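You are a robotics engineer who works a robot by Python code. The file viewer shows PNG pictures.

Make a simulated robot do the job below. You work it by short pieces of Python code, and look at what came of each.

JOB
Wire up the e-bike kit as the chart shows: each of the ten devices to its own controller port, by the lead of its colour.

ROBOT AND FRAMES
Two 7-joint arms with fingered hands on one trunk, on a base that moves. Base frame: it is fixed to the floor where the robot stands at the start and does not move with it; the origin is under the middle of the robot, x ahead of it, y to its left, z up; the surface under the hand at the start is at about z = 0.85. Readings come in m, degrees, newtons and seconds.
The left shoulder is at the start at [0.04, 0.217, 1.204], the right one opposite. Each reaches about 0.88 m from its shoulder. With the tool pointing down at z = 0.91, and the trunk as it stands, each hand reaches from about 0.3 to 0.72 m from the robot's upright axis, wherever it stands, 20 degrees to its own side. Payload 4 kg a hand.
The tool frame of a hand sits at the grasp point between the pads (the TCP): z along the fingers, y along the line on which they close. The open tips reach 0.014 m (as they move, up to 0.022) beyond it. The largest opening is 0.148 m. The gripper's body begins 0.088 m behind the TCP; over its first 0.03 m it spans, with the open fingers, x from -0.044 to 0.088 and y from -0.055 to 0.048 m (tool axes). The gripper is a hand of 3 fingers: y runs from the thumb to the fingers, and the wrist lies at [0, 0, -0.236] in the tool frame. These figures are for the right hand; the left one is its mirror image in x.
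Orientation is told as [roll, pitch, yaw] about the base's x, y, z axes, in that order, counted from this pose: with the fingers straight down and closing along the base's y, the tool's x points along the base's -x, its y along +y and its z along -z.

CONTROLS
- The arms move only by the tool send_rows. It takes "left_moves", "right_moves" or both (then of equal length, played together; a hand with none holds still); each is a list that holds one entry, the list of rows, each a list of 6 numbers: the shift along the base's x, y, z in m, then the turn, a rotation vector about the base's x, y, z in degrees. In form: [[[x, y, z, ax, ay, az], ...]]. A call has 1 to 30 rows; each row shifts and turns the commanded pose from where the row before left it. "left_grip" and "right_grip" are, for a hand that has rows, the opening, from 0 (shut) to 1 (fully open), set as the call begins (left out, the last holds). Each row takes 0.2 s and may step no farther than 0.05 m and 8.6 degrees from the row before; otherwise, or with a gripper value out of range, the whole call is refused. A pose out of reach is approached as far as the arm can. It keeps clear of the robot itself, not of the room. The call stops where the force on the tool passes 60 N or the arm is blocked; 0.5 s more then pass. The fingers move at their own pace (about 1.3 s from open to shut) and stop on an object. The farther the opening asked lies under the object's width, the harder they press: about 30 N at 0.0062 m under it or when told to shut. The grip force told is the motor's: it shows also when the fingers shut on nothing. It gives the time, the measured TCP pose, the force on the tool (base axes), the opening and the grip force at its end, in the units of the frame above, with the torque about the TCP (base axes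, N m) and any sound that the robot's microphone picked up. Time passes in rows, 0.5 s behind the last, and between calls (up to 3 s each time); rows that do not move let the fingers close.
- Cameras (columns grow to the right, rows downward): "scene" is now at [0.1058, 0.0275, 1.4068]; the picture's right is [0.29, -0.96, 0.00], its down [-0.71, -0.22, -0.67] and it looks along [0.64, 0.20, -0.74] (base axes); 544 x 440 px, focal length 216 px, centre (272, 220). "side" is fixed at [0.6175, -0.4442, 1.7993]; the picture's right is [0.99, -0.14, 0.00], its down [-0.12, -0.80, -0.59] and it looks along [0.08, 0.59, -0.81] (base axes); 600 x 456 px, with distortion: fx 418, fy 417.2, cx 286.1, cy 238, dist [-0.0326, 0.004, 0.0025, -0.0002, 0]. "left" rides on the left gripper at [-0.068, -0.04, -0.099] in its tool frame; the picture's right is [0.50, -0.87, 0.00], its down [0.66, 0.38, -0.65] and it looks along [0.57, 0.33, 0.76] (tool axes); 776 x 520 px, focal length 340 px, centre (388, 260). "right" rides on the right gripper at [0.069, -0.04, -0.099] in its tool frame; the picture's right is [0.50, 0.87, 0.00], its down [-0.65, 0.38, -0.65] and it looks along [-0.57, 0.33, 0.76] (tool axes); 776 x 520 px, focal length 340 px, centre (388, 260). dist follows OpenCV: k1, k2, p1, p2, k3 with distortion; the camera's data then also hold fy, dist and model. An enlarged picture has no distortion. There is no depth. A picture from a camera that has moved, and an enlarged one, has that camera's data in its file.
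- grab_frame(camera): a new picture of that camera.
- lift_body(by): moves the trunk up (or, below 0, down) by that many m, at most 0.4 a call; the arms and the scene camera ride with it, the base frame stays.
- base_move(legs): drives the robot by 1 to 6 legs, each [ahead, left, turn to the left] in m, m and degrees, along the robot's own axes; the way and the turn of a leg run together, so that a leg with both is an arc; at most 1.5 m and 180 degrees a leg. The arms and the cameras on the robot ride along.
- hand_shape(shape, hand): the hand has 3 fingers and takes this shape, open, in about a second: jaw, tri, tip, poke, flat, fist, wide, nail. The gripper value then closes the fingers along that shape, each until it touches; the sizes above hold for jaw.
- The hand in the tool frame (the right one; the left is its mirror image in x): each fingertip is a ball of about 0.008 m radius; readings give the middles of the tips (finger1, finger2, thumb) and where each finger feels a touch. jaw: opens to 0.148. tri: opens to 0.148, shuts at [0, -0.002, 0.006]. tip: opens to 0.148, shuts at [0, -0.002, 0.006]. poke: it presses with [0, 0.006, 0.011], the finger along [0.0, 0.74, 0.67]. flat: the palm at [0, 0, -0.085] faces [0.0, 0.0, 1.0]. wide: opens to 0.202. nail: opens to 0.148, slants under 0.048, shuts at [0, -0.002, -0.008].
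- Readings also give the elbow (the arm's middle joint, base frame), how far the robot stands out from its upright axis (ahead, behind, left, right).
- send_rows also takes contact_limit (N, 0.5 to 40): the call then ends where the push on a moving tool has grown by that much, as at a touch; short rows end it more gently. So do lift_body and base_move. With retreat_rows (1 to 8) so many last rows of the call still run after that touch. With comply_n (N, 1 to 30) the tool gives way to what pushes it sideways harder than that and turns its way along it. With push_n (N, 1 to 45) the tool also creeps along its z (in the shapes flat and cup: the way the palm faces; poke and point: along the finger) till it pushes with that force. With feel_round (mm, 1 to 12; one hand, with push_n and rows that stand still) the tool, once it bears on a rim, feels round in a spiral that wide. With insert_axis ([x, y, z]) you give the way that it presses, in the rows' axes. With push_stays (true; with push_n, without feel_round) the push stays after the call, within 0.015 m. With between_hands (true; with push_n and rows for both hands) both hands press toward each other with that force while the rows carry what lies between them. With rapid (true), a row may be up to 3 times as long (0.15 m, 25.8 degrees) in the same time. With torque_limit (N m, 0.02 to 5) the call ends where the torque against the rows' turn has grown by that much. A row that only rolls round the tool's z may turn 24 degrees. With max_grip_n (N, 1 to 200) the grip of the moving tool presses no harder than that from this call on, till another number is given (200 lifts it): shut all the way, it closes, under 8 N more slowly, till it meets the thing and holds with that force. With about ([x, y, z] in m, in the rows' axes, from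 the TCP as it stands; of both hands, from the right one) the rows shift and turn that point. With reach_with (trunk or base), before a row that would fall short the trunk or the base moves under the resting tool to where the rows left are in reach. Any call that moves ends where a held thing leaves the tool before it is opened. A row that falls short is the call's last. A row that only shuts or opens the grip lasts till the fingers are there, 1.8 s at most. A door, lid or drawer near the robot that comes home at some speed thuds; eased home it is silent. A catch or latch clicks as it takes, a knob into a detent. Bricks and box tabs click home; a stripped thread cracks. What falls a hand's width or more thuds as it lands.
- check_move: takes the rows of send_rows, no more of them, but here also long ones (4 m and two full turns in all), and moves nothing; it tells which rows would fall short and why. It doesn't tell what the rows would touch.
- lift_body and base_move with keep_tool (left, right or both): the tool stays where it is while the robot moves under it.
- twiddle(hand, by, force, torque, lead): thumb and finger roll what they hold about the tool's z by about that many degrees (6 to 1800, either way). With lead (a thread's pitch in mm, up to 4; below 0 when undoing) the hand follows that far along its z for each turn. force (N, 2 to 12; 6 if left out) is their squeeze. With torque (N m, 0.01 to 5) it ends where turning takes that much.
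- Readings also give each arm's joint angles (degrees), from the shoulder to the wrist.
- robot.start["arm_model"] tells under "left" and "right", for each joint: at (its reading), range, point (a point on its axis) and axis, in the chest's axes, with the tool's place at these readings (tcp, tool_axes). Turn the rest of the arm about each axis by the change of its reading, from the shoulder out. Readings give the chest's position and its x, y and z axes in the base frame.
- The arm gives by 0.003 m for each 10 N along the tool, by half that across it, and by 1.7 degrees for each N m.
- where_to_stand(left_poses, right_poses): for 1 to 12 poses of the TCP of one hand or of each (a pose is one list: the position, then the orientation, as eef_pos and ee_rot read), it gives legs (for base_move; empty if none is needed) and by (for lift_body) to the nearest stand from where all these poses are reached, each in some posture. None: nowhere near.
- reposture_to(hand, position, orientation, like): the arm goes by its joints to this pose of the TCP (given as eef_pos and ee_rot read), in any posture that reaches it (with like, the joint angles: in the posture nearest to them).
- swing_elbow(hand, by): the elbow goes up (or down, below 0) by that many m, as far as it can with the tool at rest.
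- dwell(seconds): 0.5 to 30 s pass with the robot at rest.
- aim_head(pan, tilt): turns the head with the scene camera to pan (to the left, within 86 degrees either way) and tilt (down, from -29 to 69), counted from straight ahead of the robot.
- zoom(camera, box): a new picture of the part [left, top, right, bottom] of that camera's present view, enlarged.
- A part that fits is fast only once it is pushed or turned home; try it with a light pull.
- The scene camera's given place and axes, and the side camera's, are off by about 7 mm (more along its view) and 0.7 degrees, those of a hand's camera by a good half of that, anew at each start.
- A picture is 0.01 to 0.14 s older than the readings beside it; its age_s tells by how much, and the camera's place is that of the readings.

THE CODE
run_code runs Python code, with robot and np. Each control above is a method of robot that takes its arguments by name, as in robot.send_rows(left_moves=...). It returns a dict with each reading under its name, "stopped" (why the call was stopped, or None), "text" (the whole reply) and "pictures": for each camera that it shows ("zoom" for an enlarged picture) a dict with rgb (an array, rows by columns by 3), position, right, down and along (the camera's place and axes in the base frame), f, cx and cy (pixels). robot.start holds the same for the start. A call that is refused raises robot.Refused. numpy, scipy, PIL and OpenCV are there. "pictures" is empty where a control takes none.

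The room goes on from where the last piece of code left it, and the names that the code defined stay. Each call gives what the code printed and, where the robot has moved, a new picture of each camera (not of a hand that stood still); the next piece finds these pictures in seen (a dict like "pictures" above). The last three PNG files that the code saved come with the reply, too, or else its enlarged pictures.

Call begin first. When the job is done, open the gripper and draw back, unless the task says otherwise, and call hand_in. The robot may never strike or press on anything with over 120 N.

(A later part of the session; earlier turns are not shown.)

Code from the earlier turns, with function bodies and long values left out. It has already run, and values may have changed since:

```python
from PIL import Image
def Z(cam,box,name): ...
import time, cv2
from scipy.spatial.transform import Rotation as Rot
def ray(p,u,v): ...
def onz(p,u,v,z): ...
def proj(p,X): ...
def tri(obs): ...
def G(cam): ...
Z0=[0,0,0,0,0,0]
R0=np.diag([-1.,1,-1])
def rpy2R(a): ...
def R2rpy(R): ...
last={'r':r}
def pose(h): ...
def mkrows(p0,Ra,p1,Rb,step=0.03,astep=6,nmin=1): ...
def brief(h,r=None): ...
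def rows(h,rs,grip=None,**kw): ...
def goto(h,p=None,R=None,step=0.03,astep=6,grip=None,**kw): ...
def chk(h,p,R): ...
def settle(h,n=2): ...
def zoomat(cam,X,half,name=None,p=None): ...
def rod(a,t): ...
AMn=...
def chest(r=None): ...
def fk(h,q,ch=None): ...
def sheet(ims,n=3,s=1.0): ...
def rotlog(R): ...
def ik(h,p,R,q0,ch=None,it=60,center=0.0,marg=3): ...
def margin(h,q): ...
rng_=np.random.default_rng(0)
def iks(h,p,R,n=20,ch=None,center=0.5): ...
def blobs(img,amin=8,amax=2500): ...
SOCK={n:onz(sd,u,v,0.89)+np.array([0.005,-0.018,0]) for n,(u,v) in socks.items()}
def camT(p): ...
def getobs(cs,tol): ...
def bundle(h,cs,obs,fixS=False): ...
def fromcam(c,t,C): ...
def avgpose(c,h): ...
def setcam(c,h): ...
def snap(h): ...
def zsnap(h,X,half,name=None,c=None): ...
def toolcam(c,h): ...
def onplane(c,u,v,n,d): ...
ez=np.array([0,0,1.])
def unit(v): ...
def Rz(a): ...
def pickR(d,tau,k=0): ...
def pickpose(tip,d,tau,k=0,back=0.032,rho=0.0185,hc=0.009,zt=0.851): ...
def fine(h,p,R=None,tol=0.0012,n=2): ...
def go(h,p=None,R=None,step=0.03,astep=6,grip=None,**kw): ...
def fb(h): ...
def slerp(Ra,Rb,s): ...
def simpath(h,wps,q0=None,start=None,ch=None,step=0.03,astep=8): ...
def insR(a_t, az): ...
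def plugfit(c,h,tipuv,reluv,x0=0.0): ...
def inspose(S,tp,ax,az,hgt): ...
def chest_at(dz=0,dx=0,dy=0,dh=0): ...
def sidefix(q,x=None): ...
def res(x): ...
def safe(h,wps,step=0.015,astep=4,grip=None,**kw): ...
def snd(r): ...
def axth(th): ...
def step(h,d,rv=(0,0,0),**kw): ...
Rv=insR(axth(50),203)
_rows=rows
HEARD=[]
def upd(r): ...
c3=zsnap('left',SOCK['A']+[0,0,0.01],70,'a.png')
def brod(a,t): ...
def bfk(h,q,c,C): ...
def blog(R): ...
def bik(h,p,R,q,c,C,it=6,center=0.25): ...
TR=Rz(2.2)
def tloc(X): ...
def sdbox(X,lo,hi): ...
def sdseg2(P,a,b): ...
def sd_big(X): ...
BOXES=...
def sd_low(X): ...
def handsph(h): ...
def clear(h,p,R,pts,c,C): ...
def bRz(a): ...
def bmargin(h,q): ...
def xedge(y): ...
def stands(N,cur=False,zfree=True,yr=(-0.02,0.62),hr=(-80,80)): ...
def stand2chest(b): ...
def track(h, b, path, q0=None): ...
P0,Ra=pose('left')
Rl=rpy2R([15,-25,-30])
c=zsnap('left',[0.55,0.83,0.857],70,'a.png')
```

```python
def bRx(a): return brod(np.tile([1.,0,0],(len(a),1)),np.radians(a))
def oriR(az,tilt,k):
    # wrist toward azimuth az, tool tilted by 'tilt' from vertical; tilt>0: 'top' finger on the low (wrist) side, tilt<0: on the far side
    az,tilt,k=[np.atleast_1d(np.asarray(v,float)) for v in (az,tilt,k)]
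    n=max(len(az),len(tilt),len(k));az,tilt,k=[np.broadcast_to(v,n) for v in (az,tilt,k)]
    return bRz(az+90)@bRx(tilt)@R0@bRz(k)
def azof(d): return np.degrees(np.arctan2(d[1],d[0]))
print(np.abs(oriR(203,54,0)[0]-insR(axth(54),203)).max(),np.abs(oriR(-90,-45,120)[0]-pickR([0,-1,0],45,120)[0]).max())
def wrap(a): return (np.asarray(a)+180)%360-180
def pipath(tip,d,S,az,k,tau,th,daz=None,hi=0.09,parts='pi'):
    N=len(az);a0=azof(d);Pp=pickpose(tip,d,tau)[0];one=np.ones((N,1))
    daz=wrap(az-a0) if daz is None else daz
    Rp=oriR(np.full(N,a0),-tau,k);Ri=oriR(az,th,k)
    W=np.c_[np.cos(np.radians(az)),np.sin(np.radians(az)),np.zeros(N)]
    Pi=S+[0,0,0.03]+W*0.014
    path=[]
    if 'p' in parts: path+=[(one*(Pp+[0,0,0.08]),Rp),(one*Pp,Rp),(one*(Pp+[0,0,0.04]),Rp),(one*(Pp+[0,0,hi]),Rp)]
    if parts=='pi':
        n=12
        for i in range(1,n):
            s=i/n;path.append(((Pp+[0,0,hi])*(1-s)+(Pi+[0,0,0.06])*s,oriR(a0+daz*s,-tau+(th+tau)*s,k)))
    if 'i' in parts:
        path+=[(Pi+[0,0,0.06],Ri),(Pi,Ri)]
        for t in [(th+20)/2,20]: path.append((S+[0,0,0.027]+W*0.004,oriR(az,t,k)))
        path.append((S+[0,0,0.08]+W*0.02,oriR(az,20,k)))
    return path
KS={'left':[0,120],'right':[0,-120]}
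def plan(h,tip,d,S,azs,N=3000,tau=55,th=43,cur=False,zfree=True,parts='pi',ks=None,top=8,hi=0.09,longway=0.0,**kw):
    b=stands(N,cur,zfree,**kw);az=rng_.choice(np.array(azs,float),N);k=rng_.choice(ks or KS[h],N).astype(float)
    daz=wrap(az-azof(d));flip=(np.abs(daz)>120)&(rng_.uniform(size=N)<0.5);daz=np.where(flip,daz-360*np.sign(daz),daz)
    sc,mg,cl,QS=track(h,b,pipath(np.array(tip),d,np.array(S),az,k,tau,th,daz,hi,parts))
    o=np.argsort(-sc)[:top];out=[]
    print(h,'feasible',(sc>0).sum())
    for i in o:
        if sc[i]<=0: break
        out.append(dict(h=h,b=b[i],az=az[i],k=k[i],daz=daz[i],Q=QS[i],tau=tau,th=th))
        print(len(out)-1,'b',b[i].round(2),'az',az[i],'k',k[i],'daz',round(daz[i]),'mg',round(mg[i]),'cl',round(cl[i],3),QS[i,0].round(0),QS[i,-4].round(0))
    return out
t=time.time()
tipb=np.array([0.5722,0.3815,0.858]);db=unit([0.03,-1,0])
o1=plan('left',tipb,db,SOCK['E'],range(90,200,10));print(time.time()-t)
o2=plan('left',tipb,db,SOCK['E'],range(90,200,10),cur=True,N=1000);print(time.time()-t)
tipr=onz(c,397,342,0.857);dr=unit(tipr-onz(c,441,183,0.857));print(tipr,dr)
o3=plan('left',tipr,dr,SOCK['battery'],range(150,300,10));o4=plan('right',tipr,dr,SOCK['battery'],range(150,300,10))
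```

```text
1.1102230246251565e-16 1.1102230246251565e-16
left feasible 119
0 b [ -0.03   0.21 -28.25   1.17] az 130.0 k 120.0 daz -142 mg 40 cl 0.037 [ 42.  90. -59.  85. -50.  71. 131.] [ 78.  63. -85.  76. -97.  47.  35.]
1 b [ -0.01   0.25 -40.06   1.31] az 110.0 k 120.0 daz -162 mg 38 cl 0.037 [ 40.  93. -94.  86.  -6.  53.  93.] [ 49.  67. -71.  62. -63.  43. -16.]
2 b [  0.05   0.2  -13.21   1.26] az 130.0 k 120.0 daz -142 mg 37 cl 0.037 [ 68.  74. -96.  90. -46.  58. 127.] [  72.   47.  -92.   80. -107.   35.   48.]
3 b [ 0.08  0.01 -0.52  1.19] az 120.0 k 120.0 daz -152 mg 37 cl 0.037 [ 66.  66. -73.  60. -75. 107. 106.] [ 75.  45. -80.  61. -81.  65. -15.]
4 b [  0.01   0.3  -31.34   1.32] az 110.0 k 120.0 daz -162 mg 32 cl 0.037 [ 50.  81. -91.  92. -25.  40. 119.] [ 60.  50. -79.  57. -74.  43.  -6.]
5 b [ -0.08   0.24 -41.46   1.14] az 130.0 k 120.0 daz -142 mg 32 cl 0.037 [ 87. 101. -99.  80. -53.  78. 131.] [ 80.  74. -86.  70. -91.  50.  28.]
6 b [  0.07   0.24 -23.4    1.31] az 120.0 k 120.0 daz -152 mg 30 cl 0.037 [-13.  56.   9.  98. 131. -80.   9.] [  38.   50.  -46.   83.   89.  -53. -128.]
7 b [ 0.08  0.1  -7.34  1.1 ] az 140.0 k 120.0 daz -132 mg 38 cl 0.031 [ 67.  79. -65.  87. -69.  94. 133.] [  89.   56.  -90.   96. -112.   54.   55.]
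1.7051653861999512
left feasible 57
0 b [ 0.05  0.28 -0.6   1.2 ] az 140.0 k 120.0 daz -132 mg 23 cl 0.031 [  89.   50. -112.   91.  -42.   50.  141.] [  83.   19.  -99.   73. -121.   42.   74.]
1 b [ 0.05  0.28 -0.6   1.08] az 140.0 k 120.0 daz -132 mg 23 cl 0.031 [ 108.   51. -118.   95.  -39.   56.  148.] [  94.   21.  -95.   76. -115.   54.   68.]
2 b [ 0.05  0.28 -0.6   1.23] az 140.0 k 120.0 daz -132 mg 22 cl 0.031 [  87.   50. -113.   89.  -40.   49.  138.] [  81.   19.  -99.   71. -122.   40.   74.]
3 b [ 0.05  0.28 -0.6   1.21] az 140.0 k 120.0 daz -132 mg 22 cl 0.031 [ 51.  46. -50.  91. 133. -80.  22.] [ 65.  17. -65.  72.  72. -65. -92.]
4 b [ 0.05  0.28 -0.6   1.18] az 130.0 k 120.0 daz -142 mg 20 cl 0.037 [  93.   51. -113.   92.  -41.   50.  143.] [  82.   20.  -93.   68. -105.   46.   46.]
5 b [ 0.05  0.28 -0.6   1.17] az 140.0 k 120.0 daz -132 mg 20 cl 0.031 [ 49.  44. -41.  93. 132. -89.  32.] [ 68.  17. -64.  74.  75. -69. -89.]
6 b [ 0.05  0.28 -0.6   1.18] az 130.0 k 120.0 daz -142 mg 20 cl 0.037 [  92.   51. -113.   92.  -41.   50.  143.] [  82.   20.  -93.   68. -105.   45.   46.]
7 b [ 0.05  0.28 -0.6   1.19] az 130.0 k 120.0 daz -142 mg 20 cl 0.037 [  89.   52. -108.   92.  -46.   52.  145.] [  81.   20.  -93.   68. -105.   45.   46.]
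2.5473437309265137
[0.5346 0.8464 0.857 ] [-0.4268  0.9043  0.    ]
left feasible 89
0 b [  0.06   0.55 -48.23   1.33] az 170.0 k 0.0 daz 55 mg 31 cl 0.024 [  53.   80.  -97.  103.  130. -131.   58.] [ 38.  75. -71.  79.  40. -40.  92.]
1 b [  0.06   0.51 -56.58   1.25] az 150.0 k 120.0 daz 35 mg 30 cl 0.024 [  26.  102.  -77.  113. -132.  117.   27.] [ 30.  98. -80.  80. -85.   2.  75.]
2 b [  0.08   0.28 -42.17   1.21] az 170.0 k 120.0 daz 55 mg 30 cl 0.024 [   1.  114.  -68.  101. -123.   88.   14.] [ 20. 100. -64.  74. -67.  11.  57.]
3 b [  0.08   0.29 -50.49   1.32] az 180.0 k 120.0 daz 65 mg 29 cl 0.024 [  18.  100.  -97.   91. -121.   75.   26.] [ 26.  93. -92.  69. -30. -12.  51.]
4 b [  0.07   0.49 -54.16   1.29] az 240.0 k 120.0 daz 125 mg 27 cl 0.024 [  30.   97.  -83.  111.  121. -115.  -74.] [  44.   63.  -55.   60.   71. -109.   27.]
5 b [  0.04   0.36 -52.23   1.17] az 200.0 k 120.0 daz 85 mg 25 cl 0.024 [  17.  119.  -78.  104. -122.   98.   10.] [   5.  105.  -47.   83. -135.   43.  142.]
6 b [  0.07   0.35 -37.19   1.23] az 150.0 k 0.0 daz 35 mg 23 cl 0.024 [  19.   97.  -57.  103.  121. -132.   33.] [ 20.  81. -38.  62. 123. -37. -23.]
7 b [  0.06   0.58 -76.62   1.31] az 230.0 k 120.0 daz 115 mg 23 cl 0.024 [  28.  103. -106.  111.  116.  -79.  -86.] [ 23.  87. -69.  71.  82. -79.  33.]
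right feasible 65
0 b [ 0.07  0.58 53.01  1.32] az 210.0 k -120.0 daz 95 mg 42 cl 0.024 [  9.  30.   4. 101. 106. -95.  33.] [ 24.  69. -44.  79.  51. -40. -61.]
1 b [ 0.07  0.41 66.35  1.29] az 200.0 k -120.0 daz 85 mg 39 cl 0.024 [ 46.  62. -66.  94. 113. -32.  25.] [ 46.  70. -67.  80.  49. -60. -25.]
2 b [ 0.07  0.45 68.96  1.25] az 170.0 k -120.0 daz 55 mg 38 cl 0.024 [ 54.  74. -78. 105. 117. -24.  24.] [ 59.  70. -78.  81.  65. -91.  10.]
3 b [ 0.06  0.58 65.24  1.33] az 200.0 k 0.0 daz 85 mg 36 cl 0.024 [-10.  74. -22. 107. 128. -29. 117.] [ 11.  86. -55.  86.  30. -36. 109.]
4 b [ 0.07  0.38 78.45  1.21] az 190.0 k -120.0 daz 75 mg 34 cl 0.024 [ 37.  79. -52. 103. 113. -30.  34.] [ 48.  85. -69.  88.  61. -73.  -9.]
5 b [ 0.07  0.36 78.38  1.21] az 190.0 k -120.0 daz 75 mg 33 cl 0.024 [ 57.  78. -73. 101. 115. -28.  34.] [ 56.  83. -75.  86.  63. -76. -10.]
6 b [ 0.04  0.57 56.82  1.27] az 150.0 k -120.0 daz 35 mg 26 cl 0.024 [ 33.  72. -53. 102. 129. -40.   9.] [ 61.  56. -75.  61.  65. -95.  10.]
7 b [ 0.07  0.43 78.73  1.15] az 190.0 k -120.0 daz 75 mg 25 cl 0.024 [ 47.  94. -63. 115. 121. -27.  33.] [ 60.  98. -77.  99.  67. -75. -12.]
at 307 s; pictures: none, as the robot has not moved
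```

```python
def curq(h): return np.array(last['r'][h+'_joint angles'],float)
def curb(): return np.array(last['r']['robot x, y, heading']+[last['r']['chest position'][2]])
def qclear(h,Q,b=None):
    b=np.tile(curb() if b is None else b,(len(Q),1)) if (b is None or np.ndim(b)==1) else b
    c_,C_=stand2chest(b);p,R,pts,_=bfk(h,Q,c_,C_)
    return clear(h,p,R,pts,c_,C_),p,R,pts
def jline(h,q0,q1):
    Q=q0+(q1-q0)*np.linspace(0,1,30)[:,None];cl,p,R,pts=qclear(h,Q)
    return cl.min(),p[:,2].min(),p
def solveq(h,p,R,q0,it=25):
    c_,C_=stand2chest(curb()[None]);q,e,_=bik(h,np.array(p)[None],R[None],np.array(q0,float)[None],c_,C_,it=it);return q[0],e[0]
def repost(h,p,R,qlike,zmin=1.0,clmin=0.03):
    q,e=solveq(h,p,R,qlike);cl,zm,pp=jline(h,curq(h),q)
    print('repost',curq(h).round(0),'->',q.round(0),'e',round(e,4),'cl',round(cl,3),'zmin',round(zm,3))
    if e>0.003 or cl<clmin or zm<zmin: raise Exception('joint line not clear')
    r=upd(robot.reposture_to(hand=h,position=list(map(float,p)),orientation=list(map(float,R2rpy(R))),like=list(map(float,q))))
    if r['stopped']: raise Exception(r['stopped'])
    print('  now',curq(h).round(0),pose(h)[0]);return r
pl=o2[4]
upd(robot.hand_shape(shape='tri',hand='left'))
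Rp=oriR(azof(db),-55,120)[0];Pp=pickpose(tipb,db,55)[0]
repost('left',Pp+[0,0.05,0.2],Rp,pl['Q'][0])
rows('left',[Z0]*3,grip=0.18);fb('left')
safe('left',[(Pp+[0,0,0.045],Rp)]);brief('left');print(curq('left'))
c=zsnap('left',tipb-db*0.02,150,'a.png')
print(proj(c,tipb),proj(c,tipb-db*0.048))
```

```text
repost [ 135.   57. -123.  107. -112.   82.  -93.] -> [ 109.   57. -110.   90.  -48.   72.  148.] e 0.0 cl 0.158 zmin 1.054
  now [ 109.   56. -109.   90.  -48.   71.  149.] [0.5726 0.4624 1.0712]
  gap 0.0252 gf 0.0 F [0.4, -0.1, 0.3] tips [[-0.017, 0.0109, 0.0058], [0.0179, 0.0113, 0.0052], [-0.0004, -0.021, 0.0059]] touch None
left t 319.5 pos [0.5704, 0.4129, 0.9141] rot [35.7, -45.1, -134.0] F [0.1, -0.1, -0.4] gap 0.0253 gf 0.2 stop None
[  89.9   50.9 -108.6   92.2  -45.8   51.7  144.9]
[330.9005 192.1251] [478.5171 370.9299]
at 320 s; pictures: scene, left, side, a.png
```

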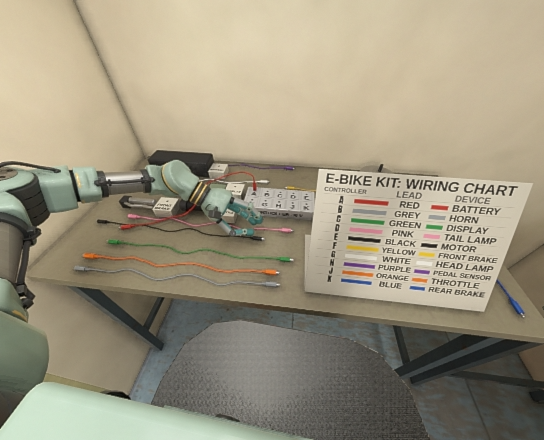

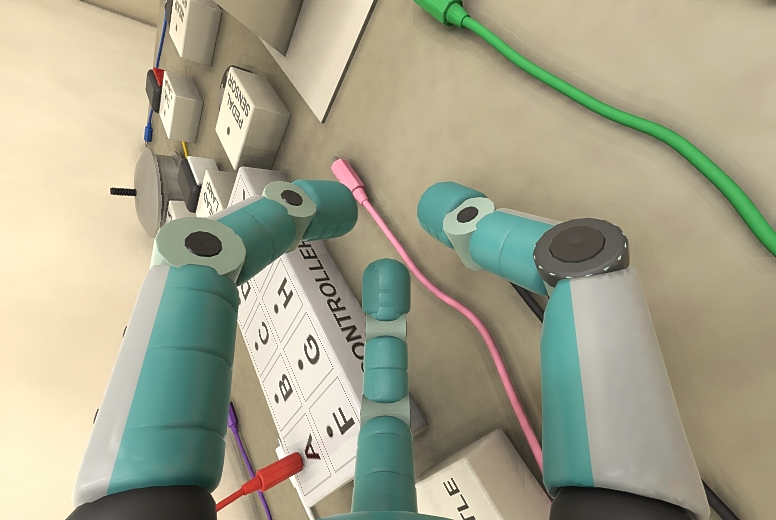

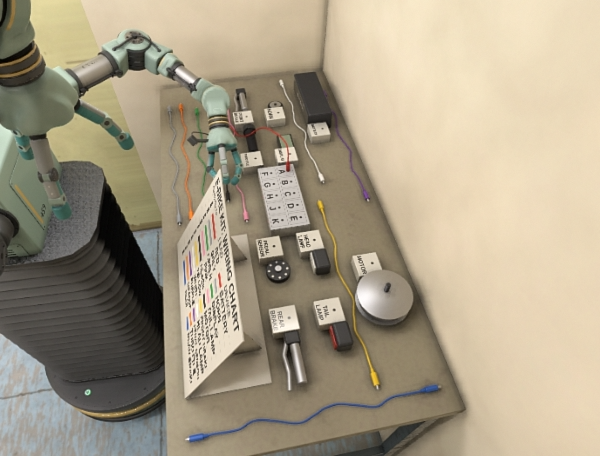

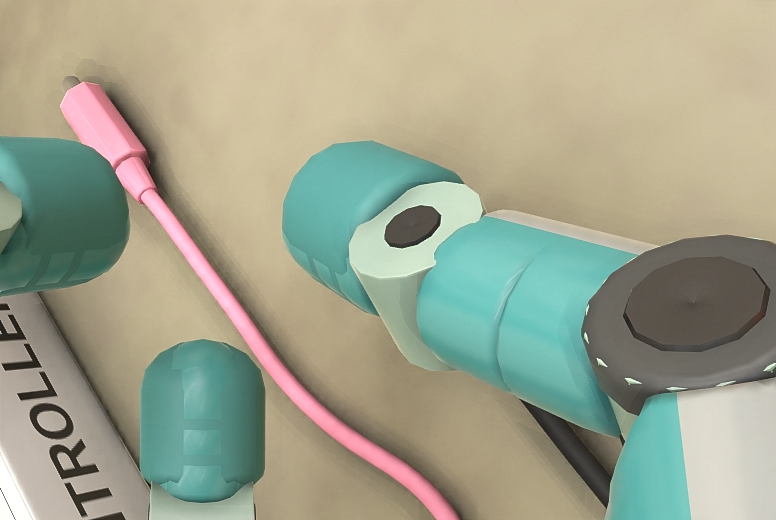

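```python
safe('left',[(Pp+[0,0,0.018],Rp)],step=0.008,grip=0.3);brief('left')
c=zsnap('left',tipb-db*0.02,130,'a.png')
print(proj(c,tipb),proj(c,tipb-db*0.048))
```

```text
left t 321.0 pos [0.5708, 0.4131, 0.8905] rot [35.7, -45.1, -133.5] F [-1.8, 0.4, 1.0] gap 0.0429 gf 0.1 stop None
[322.0882 172.2497] [497.7111 404.2989]
at 321 s; pictures: scene, left, side, a.png
```

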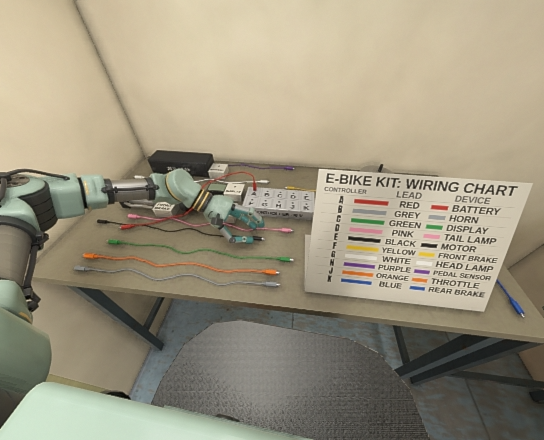

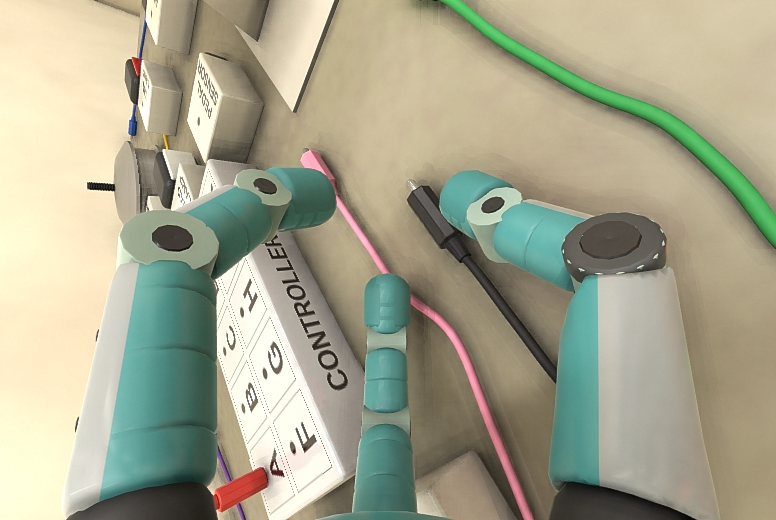

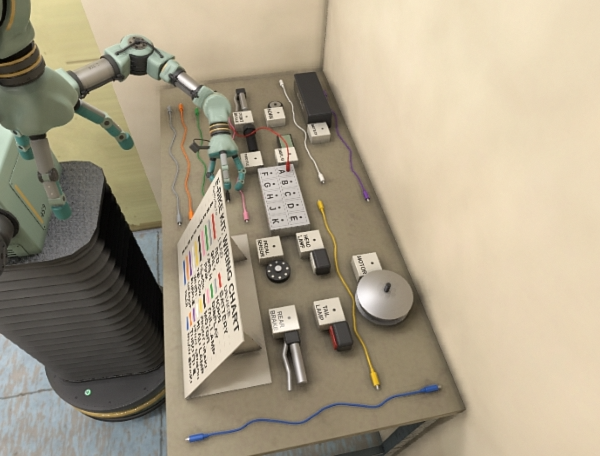

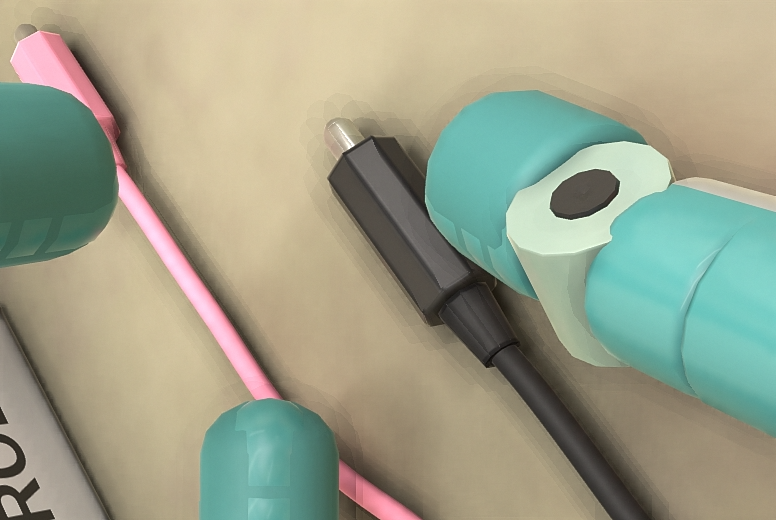

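```python
def locate(c,pc,rel,z=0.857):
    A=onz(c,*pc,z);B=onz(c,*rel,z);d=unit(A-B);tip=A+0.00275*d
    print('tip',tip,'az',round(azof(d),1),'len',round(np.linalg.norm(tip-B),4));return tip,d
def pick(h,tip,d,tau,k,back=0.033,g=0.18,zt=0.851,force=10,lift=0.025,drop=0.0):
    P=pickpose(tip,d,tau,back=back,rho=0.0205,zt=zt)[0];R=oriR(azof(d),-tau,k)[0]
    safe(h,[(P+[0,0,0.016],R)],step=0.008,grip=g);fine(h,P+[0,0,0.016],R,tol=0.0007)
    r=rows(h,[[0,0,-0.002,0,0,0]]*12,contact_limit=3);settle(h,1)
    dz=pose(h)[0]-P;print('landed',dz,last['r'][h+'_force'],last['r'].get(h+'_touch'))
    if dz[2]>0.0025: print('HIGH landing');return False
    rows(h,[[0,0,-drop/3,0,0,0]]*3+[Z0]*3,grip=0,max_grip_n=force);fb(h)
    if lift: rows(h,[[0,0,0.005,0,0,0]]*int(round(lift/0.005))+[Z0]*2);fb(h)
    return True
def holdview(h,name='a.png'):
    P,R=pose(h);return zsnap(h,P+R@np.array([0,0,0.015]),130,name)
def plugfit(c,h,k,pc,rel):
    t=toolcam(c,h);n=Rz(k).T@np.array([1.,0,0])
    A=onplane(t,*pc,n,0);B=onplane(t,*rel,n,0);ax=unit(A-B);tp=A+0.00275*ax;a0=Rz(k)@ax
    print('tip',Rz(k)@tp,'len',np.linalg.norm(tp-B).round(4),'theta',np.degrees(np.arctan2(-a0[1],a0[2])).round(1),'offset',round((Rz(k)@tp)@np.array([0,a0[2],-a0[1]]),4))
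    return tp,ax
tipb,db=locate(c,(342,135),(501,352))
pick('left',tipb,db,55,120,drop=0.002)
c=holdview('left')
```

```text
tip [0.5659 0.3768 0.857 ] az -90.2 len 0.0471
STOP stopped in row 11 (left hand): the force on the tool changed by as much as was asked; the commanded pose now lies on the row's line, as far along as the tool got
landed [-0.0002 -0.0011 -0.    ] [-1.0, 0.5, 2.2] None
  gap 0.0089 gf 6.9 F [0.7, 0.5, 1.9] tips [[-0.0025, 0.0009, 0.0022], [0.009, 0.0068, 0.0046], [-0.0001, -0.0135, 0.005]] touch [None, [0.0081, 0.0017, 0.0071], [0.004, -0.0086, 0.0073]]
STOP stopped in row 4 (left hand): the held thing left the tool; the commanded pose is now the measured one
  gap 0.0 gf 5.5 F [-0.7, 0.3, -0.9] tips [[-0.0048, 0.0023, 0.0062], [0.0083, 0.0058, 0.0061], [-0.0007, -0.0089, 0.0069]] touch None
at 329 s; pictures: scene, left, side, a.png
```

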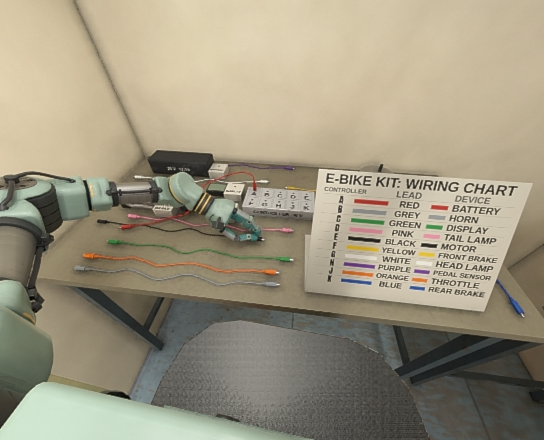

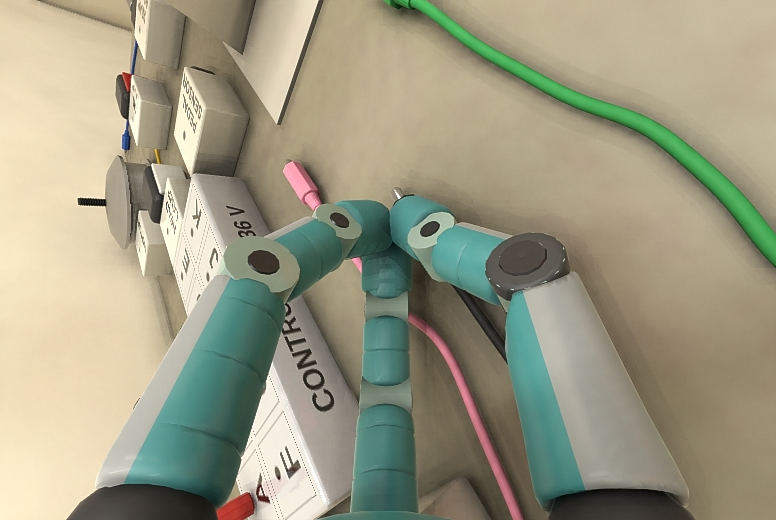

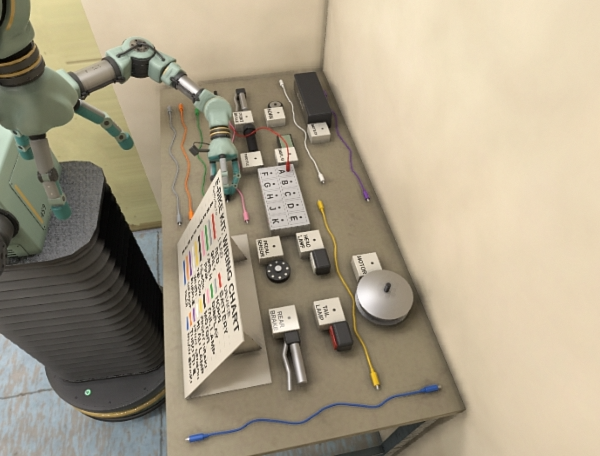

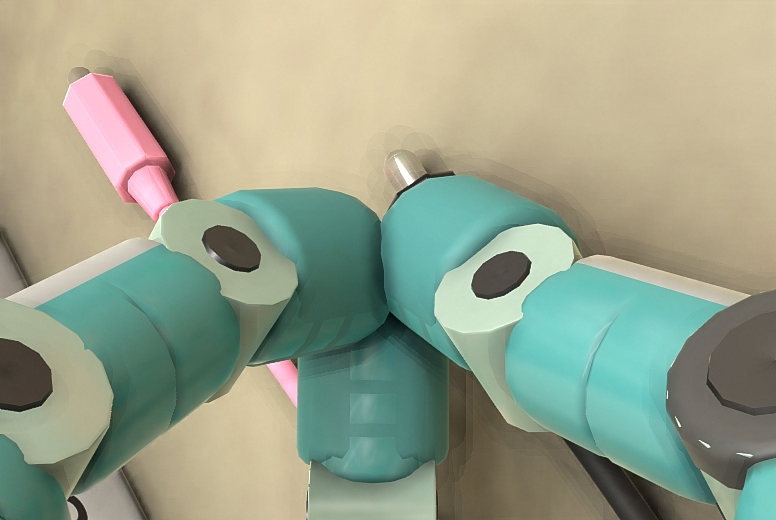

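```python
rows('left',[[0,0,0.002,0,0,0]]*3+[Z0]*2,grip=0.3);brief('left')
c=zsnap('left',tipb-db*0.02,130,'a.png')
```

```text
left t 329.9 pos [0.5653, 0.409, 0.8856] rot [35.6, -45.2, -135.2] F [0.1, 0.1, 0.2] gap 0.0455 gf 0.1 stop None
at 330 s; pictures: scene, left, side, a.png
```

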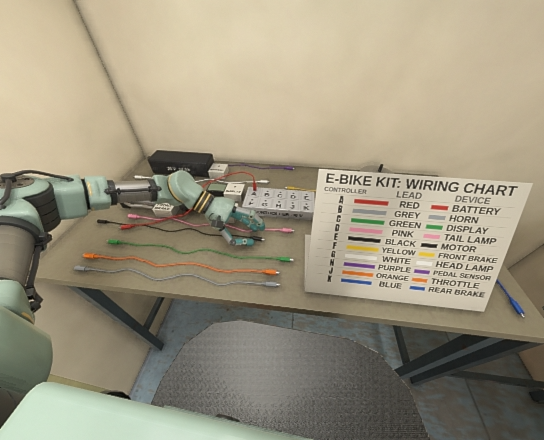

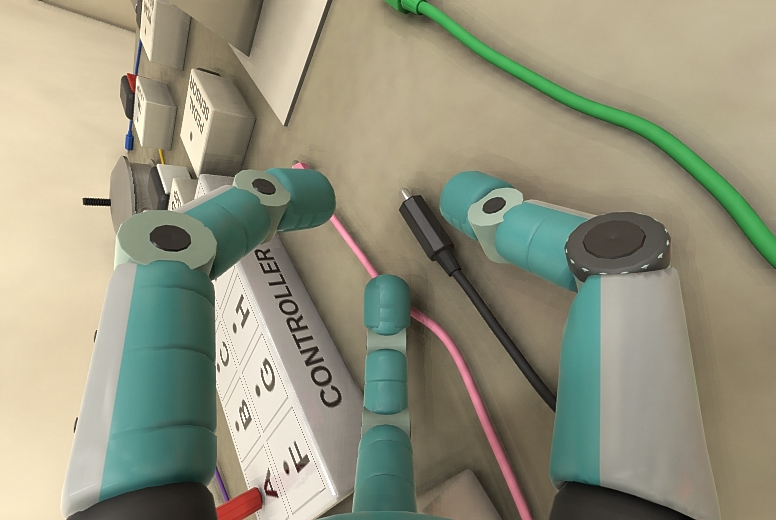

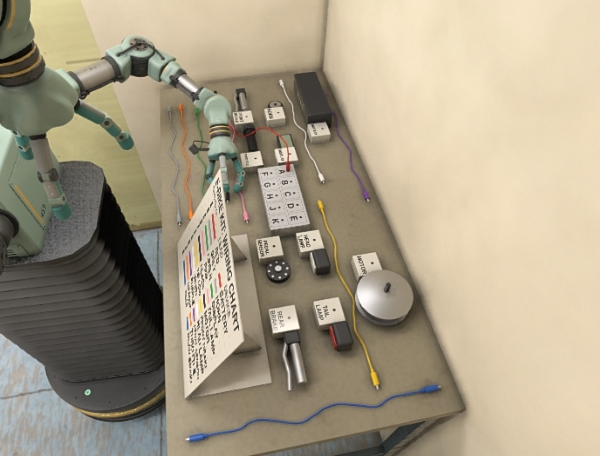

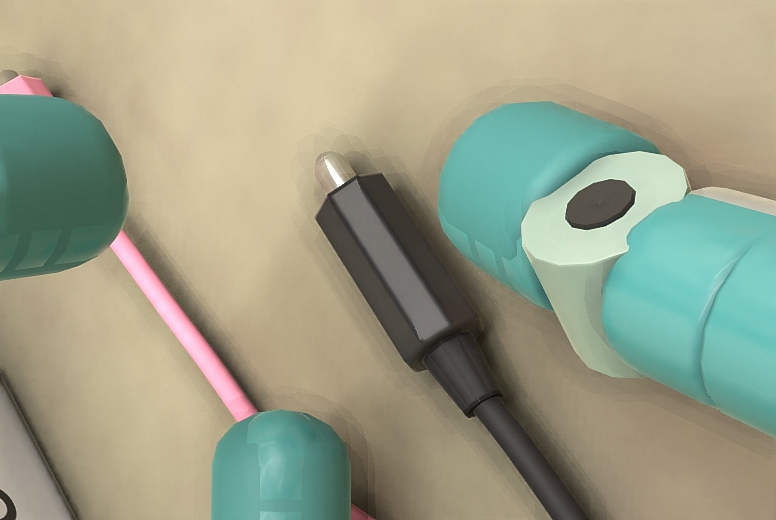

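```python
def fbw(h,tip,d):
    r=last['r'];P,R=pose(h);n=np.cross(ez,d)
    def w(x): 
        X=P+R@np.array(x);return [round(float(v)*1000,1) for v in [(X-tip)@n,(tip-X)@d,X[2]-0.8505]]
    print('  gap',r[h+'_finger_gap'],'gf',r[h+'_gripper_force'],'Fz',r[h+'_force'][2],'tips',[w(x) for x in r[h+'_fingertips']],'touch',[w(x) if x else None for x in (r.get(h+'_touch') or [])])
tipb,db=locate(c,(329,166),(485,404))
go('left',pose('left')[0]+[0,0,0.05]);upd(robot.hand_shape(shape='jaw',hand='left'));rows('left',[Z0]*3,grip=0.18)
def land(h,tip,d,tau,k,back=0.033,g=0.18,zt=0.851,roll=0):
    P=pickpose(tip,d,tau,back=back,rho=0.0205,zt=zt)[0];R=oriR(azof(d),-tau,k)[0]
    if roll:
        M=np.array(tip)-back*d;M[2]=zt+0.009;Q=Rot.from_rotvec(np.radians(roll)*d).as_matrix();P=M+Q@(P-M)+[0,0,0.0175*abs(np.sin(np.radians(roll)))];R=Q@R
    safe(h,[(P+[0,0,0.016],R)],step=0.008,grip=g);fine(h,P+[0,0,0.016],R,tol=0.0007)
    r=_rows(h,[[0,0,-0.002,0,0,0]]*12,contact_limit=3);settle(h,1)
    dz=pose(h)[0]-P;print('landed',dz);fbw(h,tip,d);return dz[2]
land('left',tipb,db,45,120)
ims=[]
for g,dz in [(0.12,-0.002),(0.09,-0.0015),(0.06,-0.0015),(0.0,0)]:
    rows('left',[[0,0,dz/2,0,0,0]]*2+[Z0]*3,grip=g,max_grip_n=10);fbw('left',tipb,db)
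    ims.append(holdview('left',None)['rgb'])
Image.fromarray(sheet(ims,2,0.8)).save('a.png')
```

```text
tip [0.564  0.3746 0.857 ] az -93.9 len 0.0486
STOP stopped in row 11 (left hand): the force on the tool changed by as much as was asked; the commanded pose now lies on the row's line, as far along as the tool got
landed [ 0.0004  0.0006 -0.0002]
  gap 0.027 gf 0.1 Fz 2.0 tips [[1.2, 10.5, 31.2], [18.6, 33.2, 10.1], [-17.8, 33.6, 9.4]] touch [None, None, [-16.8, 31.4, -0.6]]
  gap 0.0169 gf 4.9 Fz 2.7 tips [[-0.3, 24.1, 22.2], [10.6, 30.3, 13.4], [-10.9, 30.9, 11.6]] touch [None, [5.0, 27.7, 6.7], [-5.7, 30.2, 9.0]]
  gap 0.0143 gf 4.7 Fz 4.1 tips [[-0.6, 23.1, 22.0], [10.6, 28.9, 12.9], [-10.8, 31.0, 11.9]] touch [None, [4.7, 28.1, 7.2], [-5.5, 30.3, 9.0]]
  gap 0.0137 gf 10.2 Fz 5.9 tips [[-0.8, 26.2, 20.1], [10.3, 29.2, 12.3], [-9.8, 30.6, 10.5]] touch [None, [4.9, 28.6, 7.7], [-5.7, 29.4, 10.3]]
  gap 0.0137 gf 9.7 Fz 6.8 tips [[-0.8, 26.2, 20.2], [10.3, 29.2, 12.3], [-9.8, 30.6, 10.5]] touch [None, [5.0, 28.8, 9.0], [-4.5, 29.0, 10.0]]
at 347 s; pictures: scene, left, side, a.png
```

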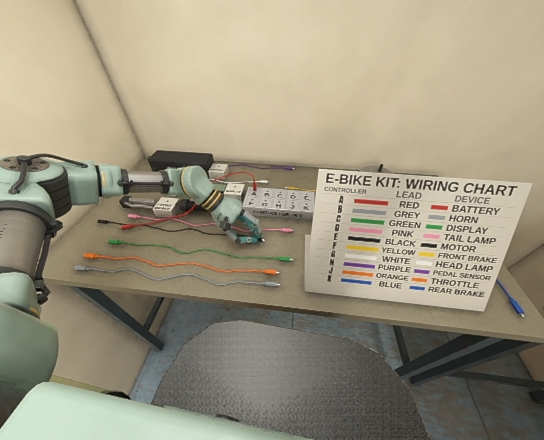

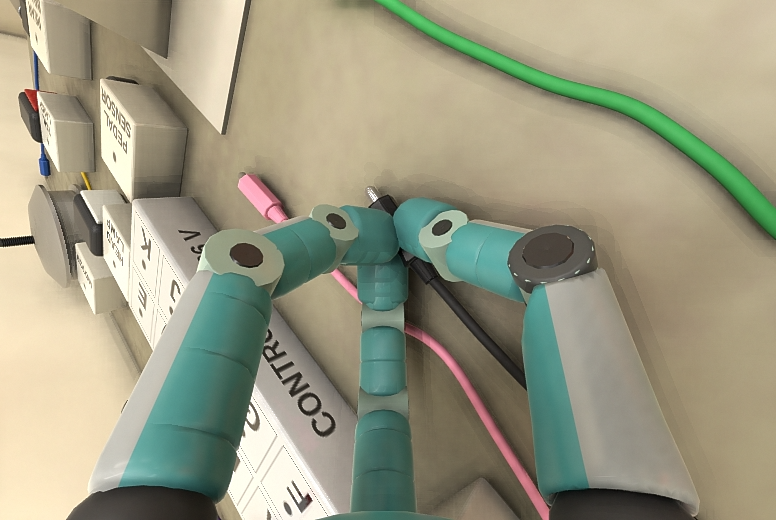

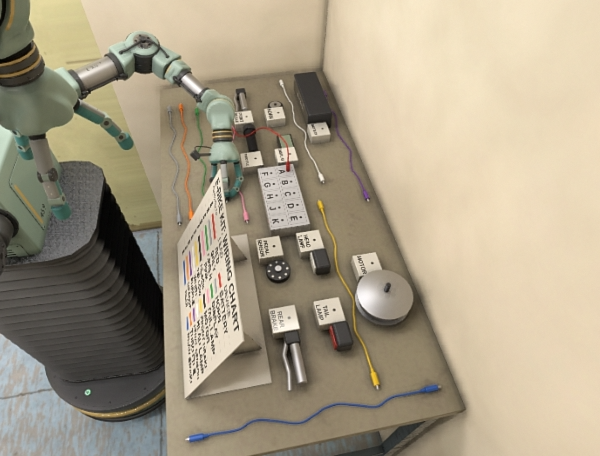

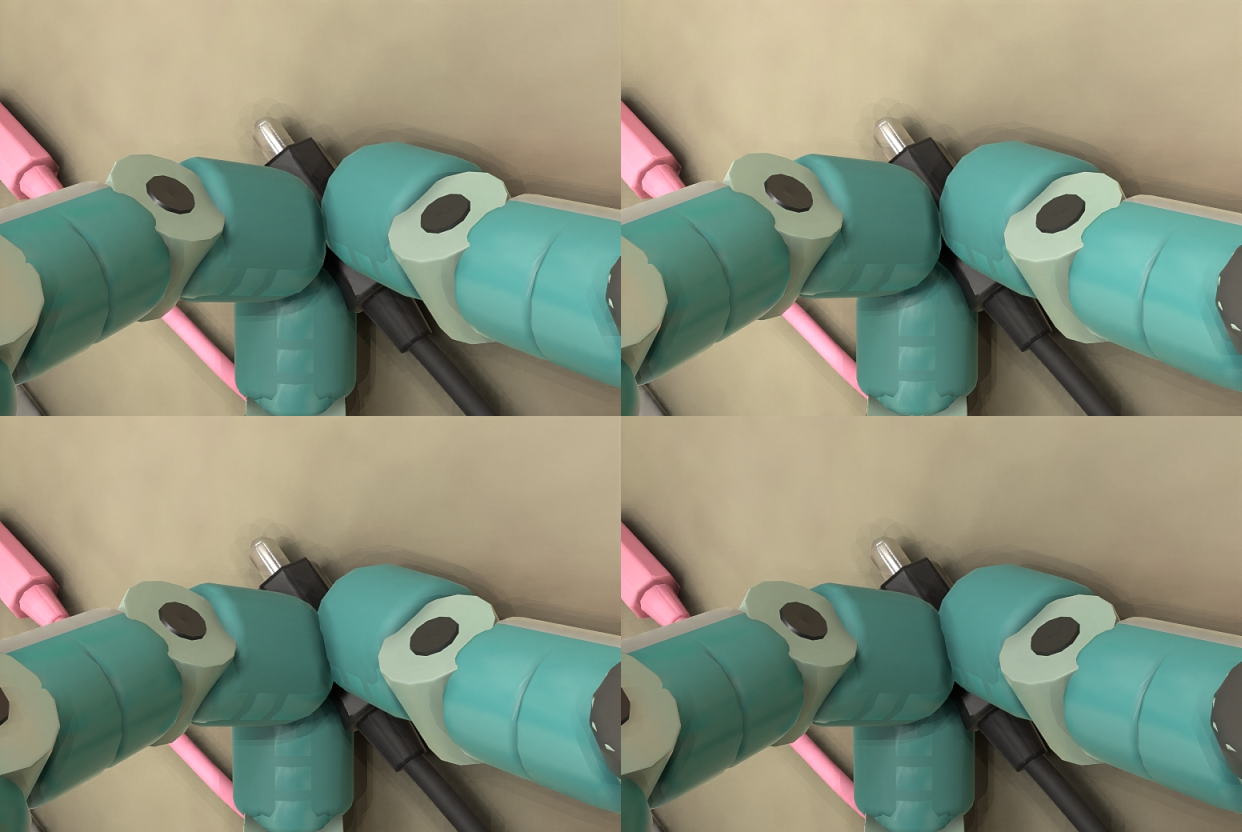

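```python
for i in range(4):
    r=rows('left',[[0,0,0.002,0,0,0]]*2);fbw('left',tipb,db)
    if r['stopped']: break
c=holdview('left')
```

```text
gap 0.0135 gf 10.3 Fz 3.1 tips [[0.4, 26.8, 21.3], [11.0, 28.7, 13.0], [-9.2, 30.2, 11.2]] touch [None, [6.1, 26.6, 7.1], [-4.8, 30.1, 10.4]]
  gap 0.0106 gf 4.7 Fz 1.9 tips [[0.2, 26.6, 26.3], [9.2, 30.0, 19.2], [-7.6, 31.6, 18.2]] touch []
STOP stopped in row 2 (left hand): the held thing left the tool; the commanded pose is now the measured one
  gap 0.0 gf 6.5 Fz 0.2 tips [[-1.1, 20.5, 29.6], [5.8, 28.2, 20.2], [-8.1, 28.1, 20.4]] touch []
at 350 s; pictures: scene, left, side, a.png
```

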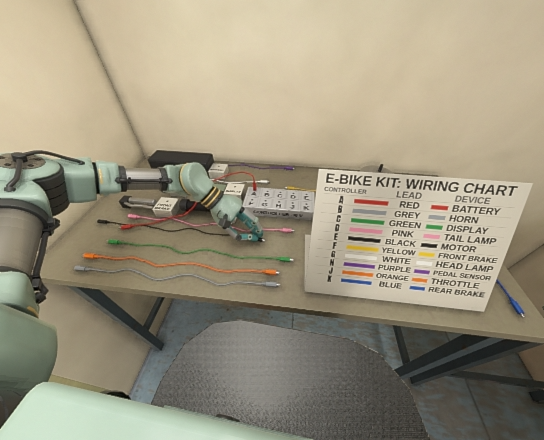

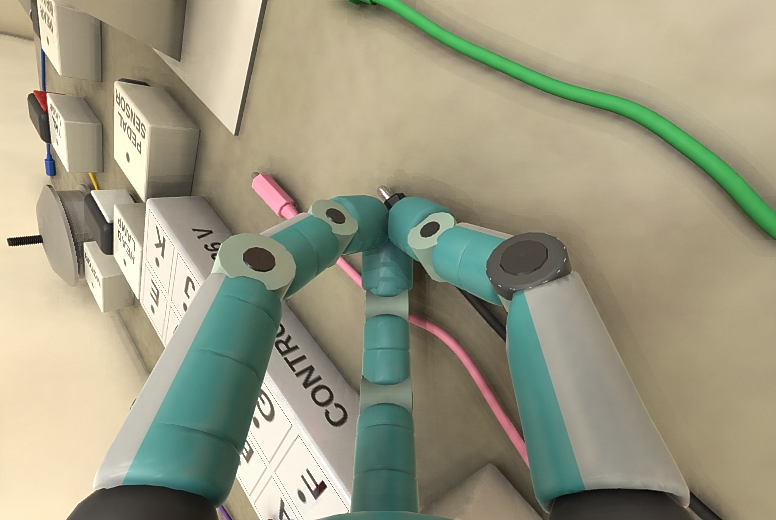

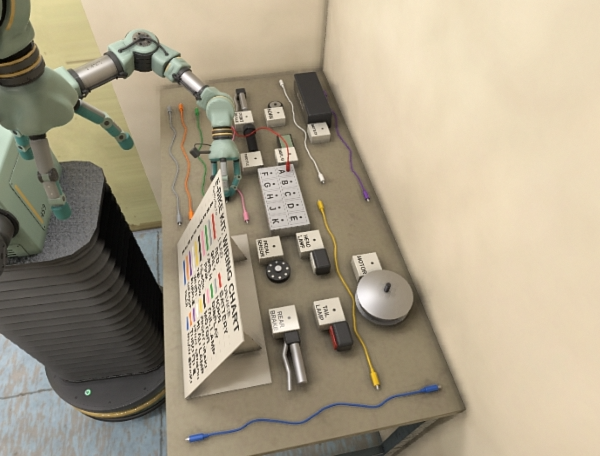

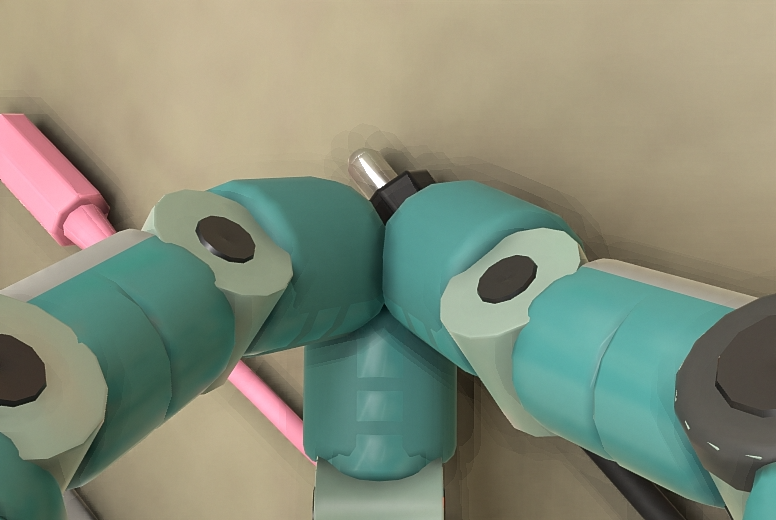

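```python
rows('left',[[0,0,0.002,0,0,0]]*1+[Z0]*2,grip=0.3)
c=zsnap('left',tipb-db*0.02,130,'a.png')
go('left',pose('left')[0]+[0,0,0.05]);upd(robot.hand_shape(shape='nail',hand='left'));rows('left',[Z0]*3,grip=0.18);fb('left')
Pt=np.array([0.53,0.42,0.851])
for tau in [30,45]:
    R=oriR(-90,-tau,120)[0]
    safe('left',[(Pt+[0,0,0.05],R),(Pt+[0,0,0.027],R)],step=0.01)
    r=_rows('left',[[0,0,-0.002,0,0,0]]*14,contact_limit=3);settle('left',1);print(tau,pose('left')[0],last['r'].get('left_touch'));fbw('left',Pt,np.array([0,-1.,0]))
    go('left',pose('left')[0]+[0,0,0.03])
```

```text
gap 0.0266 gf 0.2 F [0.3, -0.3, 0.3] tips [[-0.0181, 0.0097, -0.0079], [0.0179, 0.0106, -0.0082], [0.0001, -0.0207, -0.0081]] touch None
STOP stopped in row 12 (left hand): the force on the tool changed by as much as was asked; the commanded pose now lies on the row's line, as far along as the tool got
30 [0.5296 0.4214 0.8597] None
  gap 0.0261 gf 0.1 Fz 1.0 tips [[-1.0, -12.5, 26.3], [16.9, 14.7, 10.9], [-18.3, 14.5, 11.0]] touch []
STOP stopped in row 8 (left hand): the force on the tool changed by as much as was asked; the commanded pose now lies on the row's line, as far along as the tool got
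45 [0.5287 0.4192 0.8662] None
  gap 0.0262 gf 0.0 Fz 1.4 tips [[-2.0, -9.8, 35.8], [17.4, 12.1, 14.1], [-19.7, 12.8, 13.7]] touch []
at 368 s; pictures: scene, left, side, a.png
```

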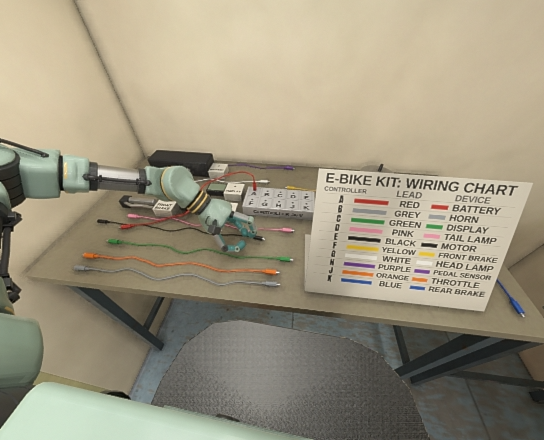

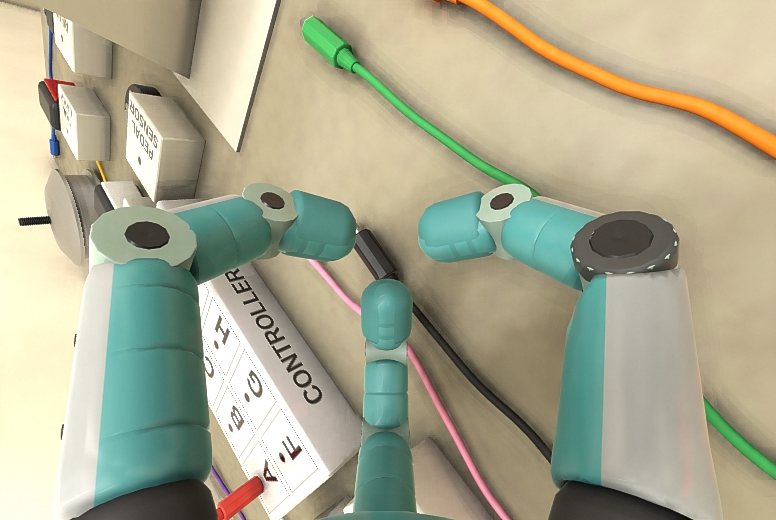

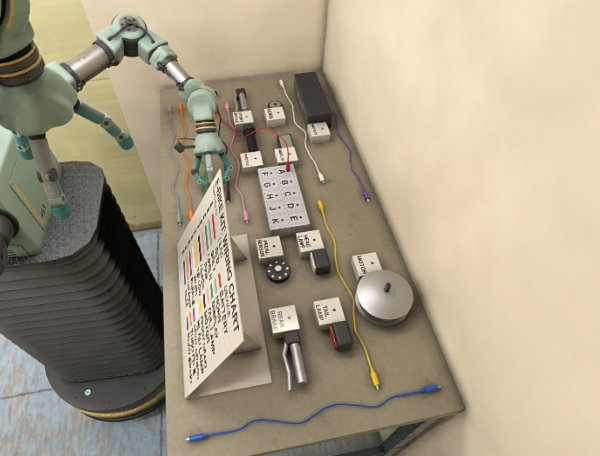

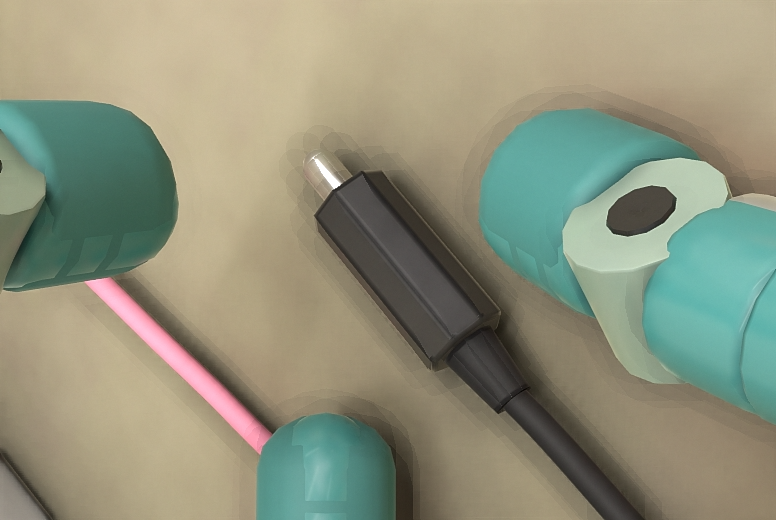

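```python
tipb,db=locate(c,(320,166),(510,399))
upd(robot.hand_shape(shape='jaw',hand='left'));rows('left',[Z0]*3,grip=0.13)
def land(h,tip,d,tau,k,back=0.033,g=0.13,zt=0.851,roll=0,side=0):
    rho=0.0085+g*0.148*0.47
    P=pickpose(tip,d,tau,back=back,rho=rho,zt=zt)[0]+side*np.cross(ez,d);R=oriR(azof(d),-tau,k)[0]
    if roll:
        M=np.array(tip)-back*d;M[2]=zt+0.009;Q=Rot.from_rotvec(np.radians(roll)*d).as_matrix();P=M+Q@(P-M)+[0,0,0.866*rho*abs(np.sin(np.radians(roll)))];R=Q@R
    safe(h,[(P+[0,0,0.016],R)],step=0.008,grip=g);fine(h,P+[0,0,0.016],R,tol=0.0007)
    r=upd(robot.send_rows(**{h+'_moves':[[[0,0,-0.002,0,0,0]]*12]},contact_limit=3));settle(h,1)
    dz=pose(h)[0]-P;print('landed',dz);fbw(h,tip,d);return dz[2]
def trylift(h,tip,d,n=5):
    for i in range(n):
        r=rows(h,[[0,0,0.002,0,0,0]]*2);fbw(h,tip,d)
        if r['stopped']: return False
    return True
land('left',tipb,db,45,120)
rows('left',[[0,0,-0.0015,0,0,0]]*2+[Z0]*2);fbw('left',tipb,db)
rows('left',[Z0]*6,grip=0,max_grip_n=6);fbw('left',tipb,db)
c1=holdview('left',None)
trylift('left',tipb,db)
c=holdview('left',None)
Image.fromarray(sheet([c1['rgb'],c['rgb']],2)).save('a.png')
```

```text
tip [0.5616 0.3738 0.857 ] az -97.0 len 0.0478
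landed [ 0.002  -0.0007  0.0002]
  gap 0.0195 gf 0.1 Fz 2.0 tips [[2.2, 13.0, 28.1], [16.7, 33.2, 9.7], [-12.4, 32.4, 10.7]] touch [None, None, [-10.6, 29.2, -0.2]]
  gap 0.0196 gf 0.1 Fz 5.6 tips [[2.1, 13.4, 28.0], [16.5, 33.6, 9.6], [-12.5, 32.8, 10.6]] touch [None, None, [-11.1, 29.8, 0.2]]
  gap 0.011 gf 5.4 Fz 4.5 tips [[-1.1, 22.5, 20.4], [12.7, 31.7, 10.6], [-10.9, 31.3, 11.2]] touch [[0.7, 17.5, 13.2], [6.3, 31.7, 9.3], [-5.5, 31.6, 8.6]]
  gap 0.0094 gf 2.8 Fz 1.3 tips [[0.8, 25.8, 20.4], [13.0, 32.1, 11.9], [-9.5, 32.1, 11.9]] touch [None, [7.5, 33.0, 9.2], [-3.2, 31.2, 10.2]]
  gap 0.0066 gf 0.2 Fz 0.4 tips [[1.8, 25.4, 25.9], [12.1, 32.5, 17.4], [-7.1, 31.4, 18.4]] touch []
STOP stopped in row 2 (left hand): the held thing left the tool; the commanded pose is now the measured one
  gap 0.0 gf 5.7 Fz 0.4 tips [[2.3, 22.9, 26.8], [9.6, 30.3, 19.9], [-3.9, 28.3, 19.5]] touch []
at 384 s; pictures: scene, left, side, a.png
```

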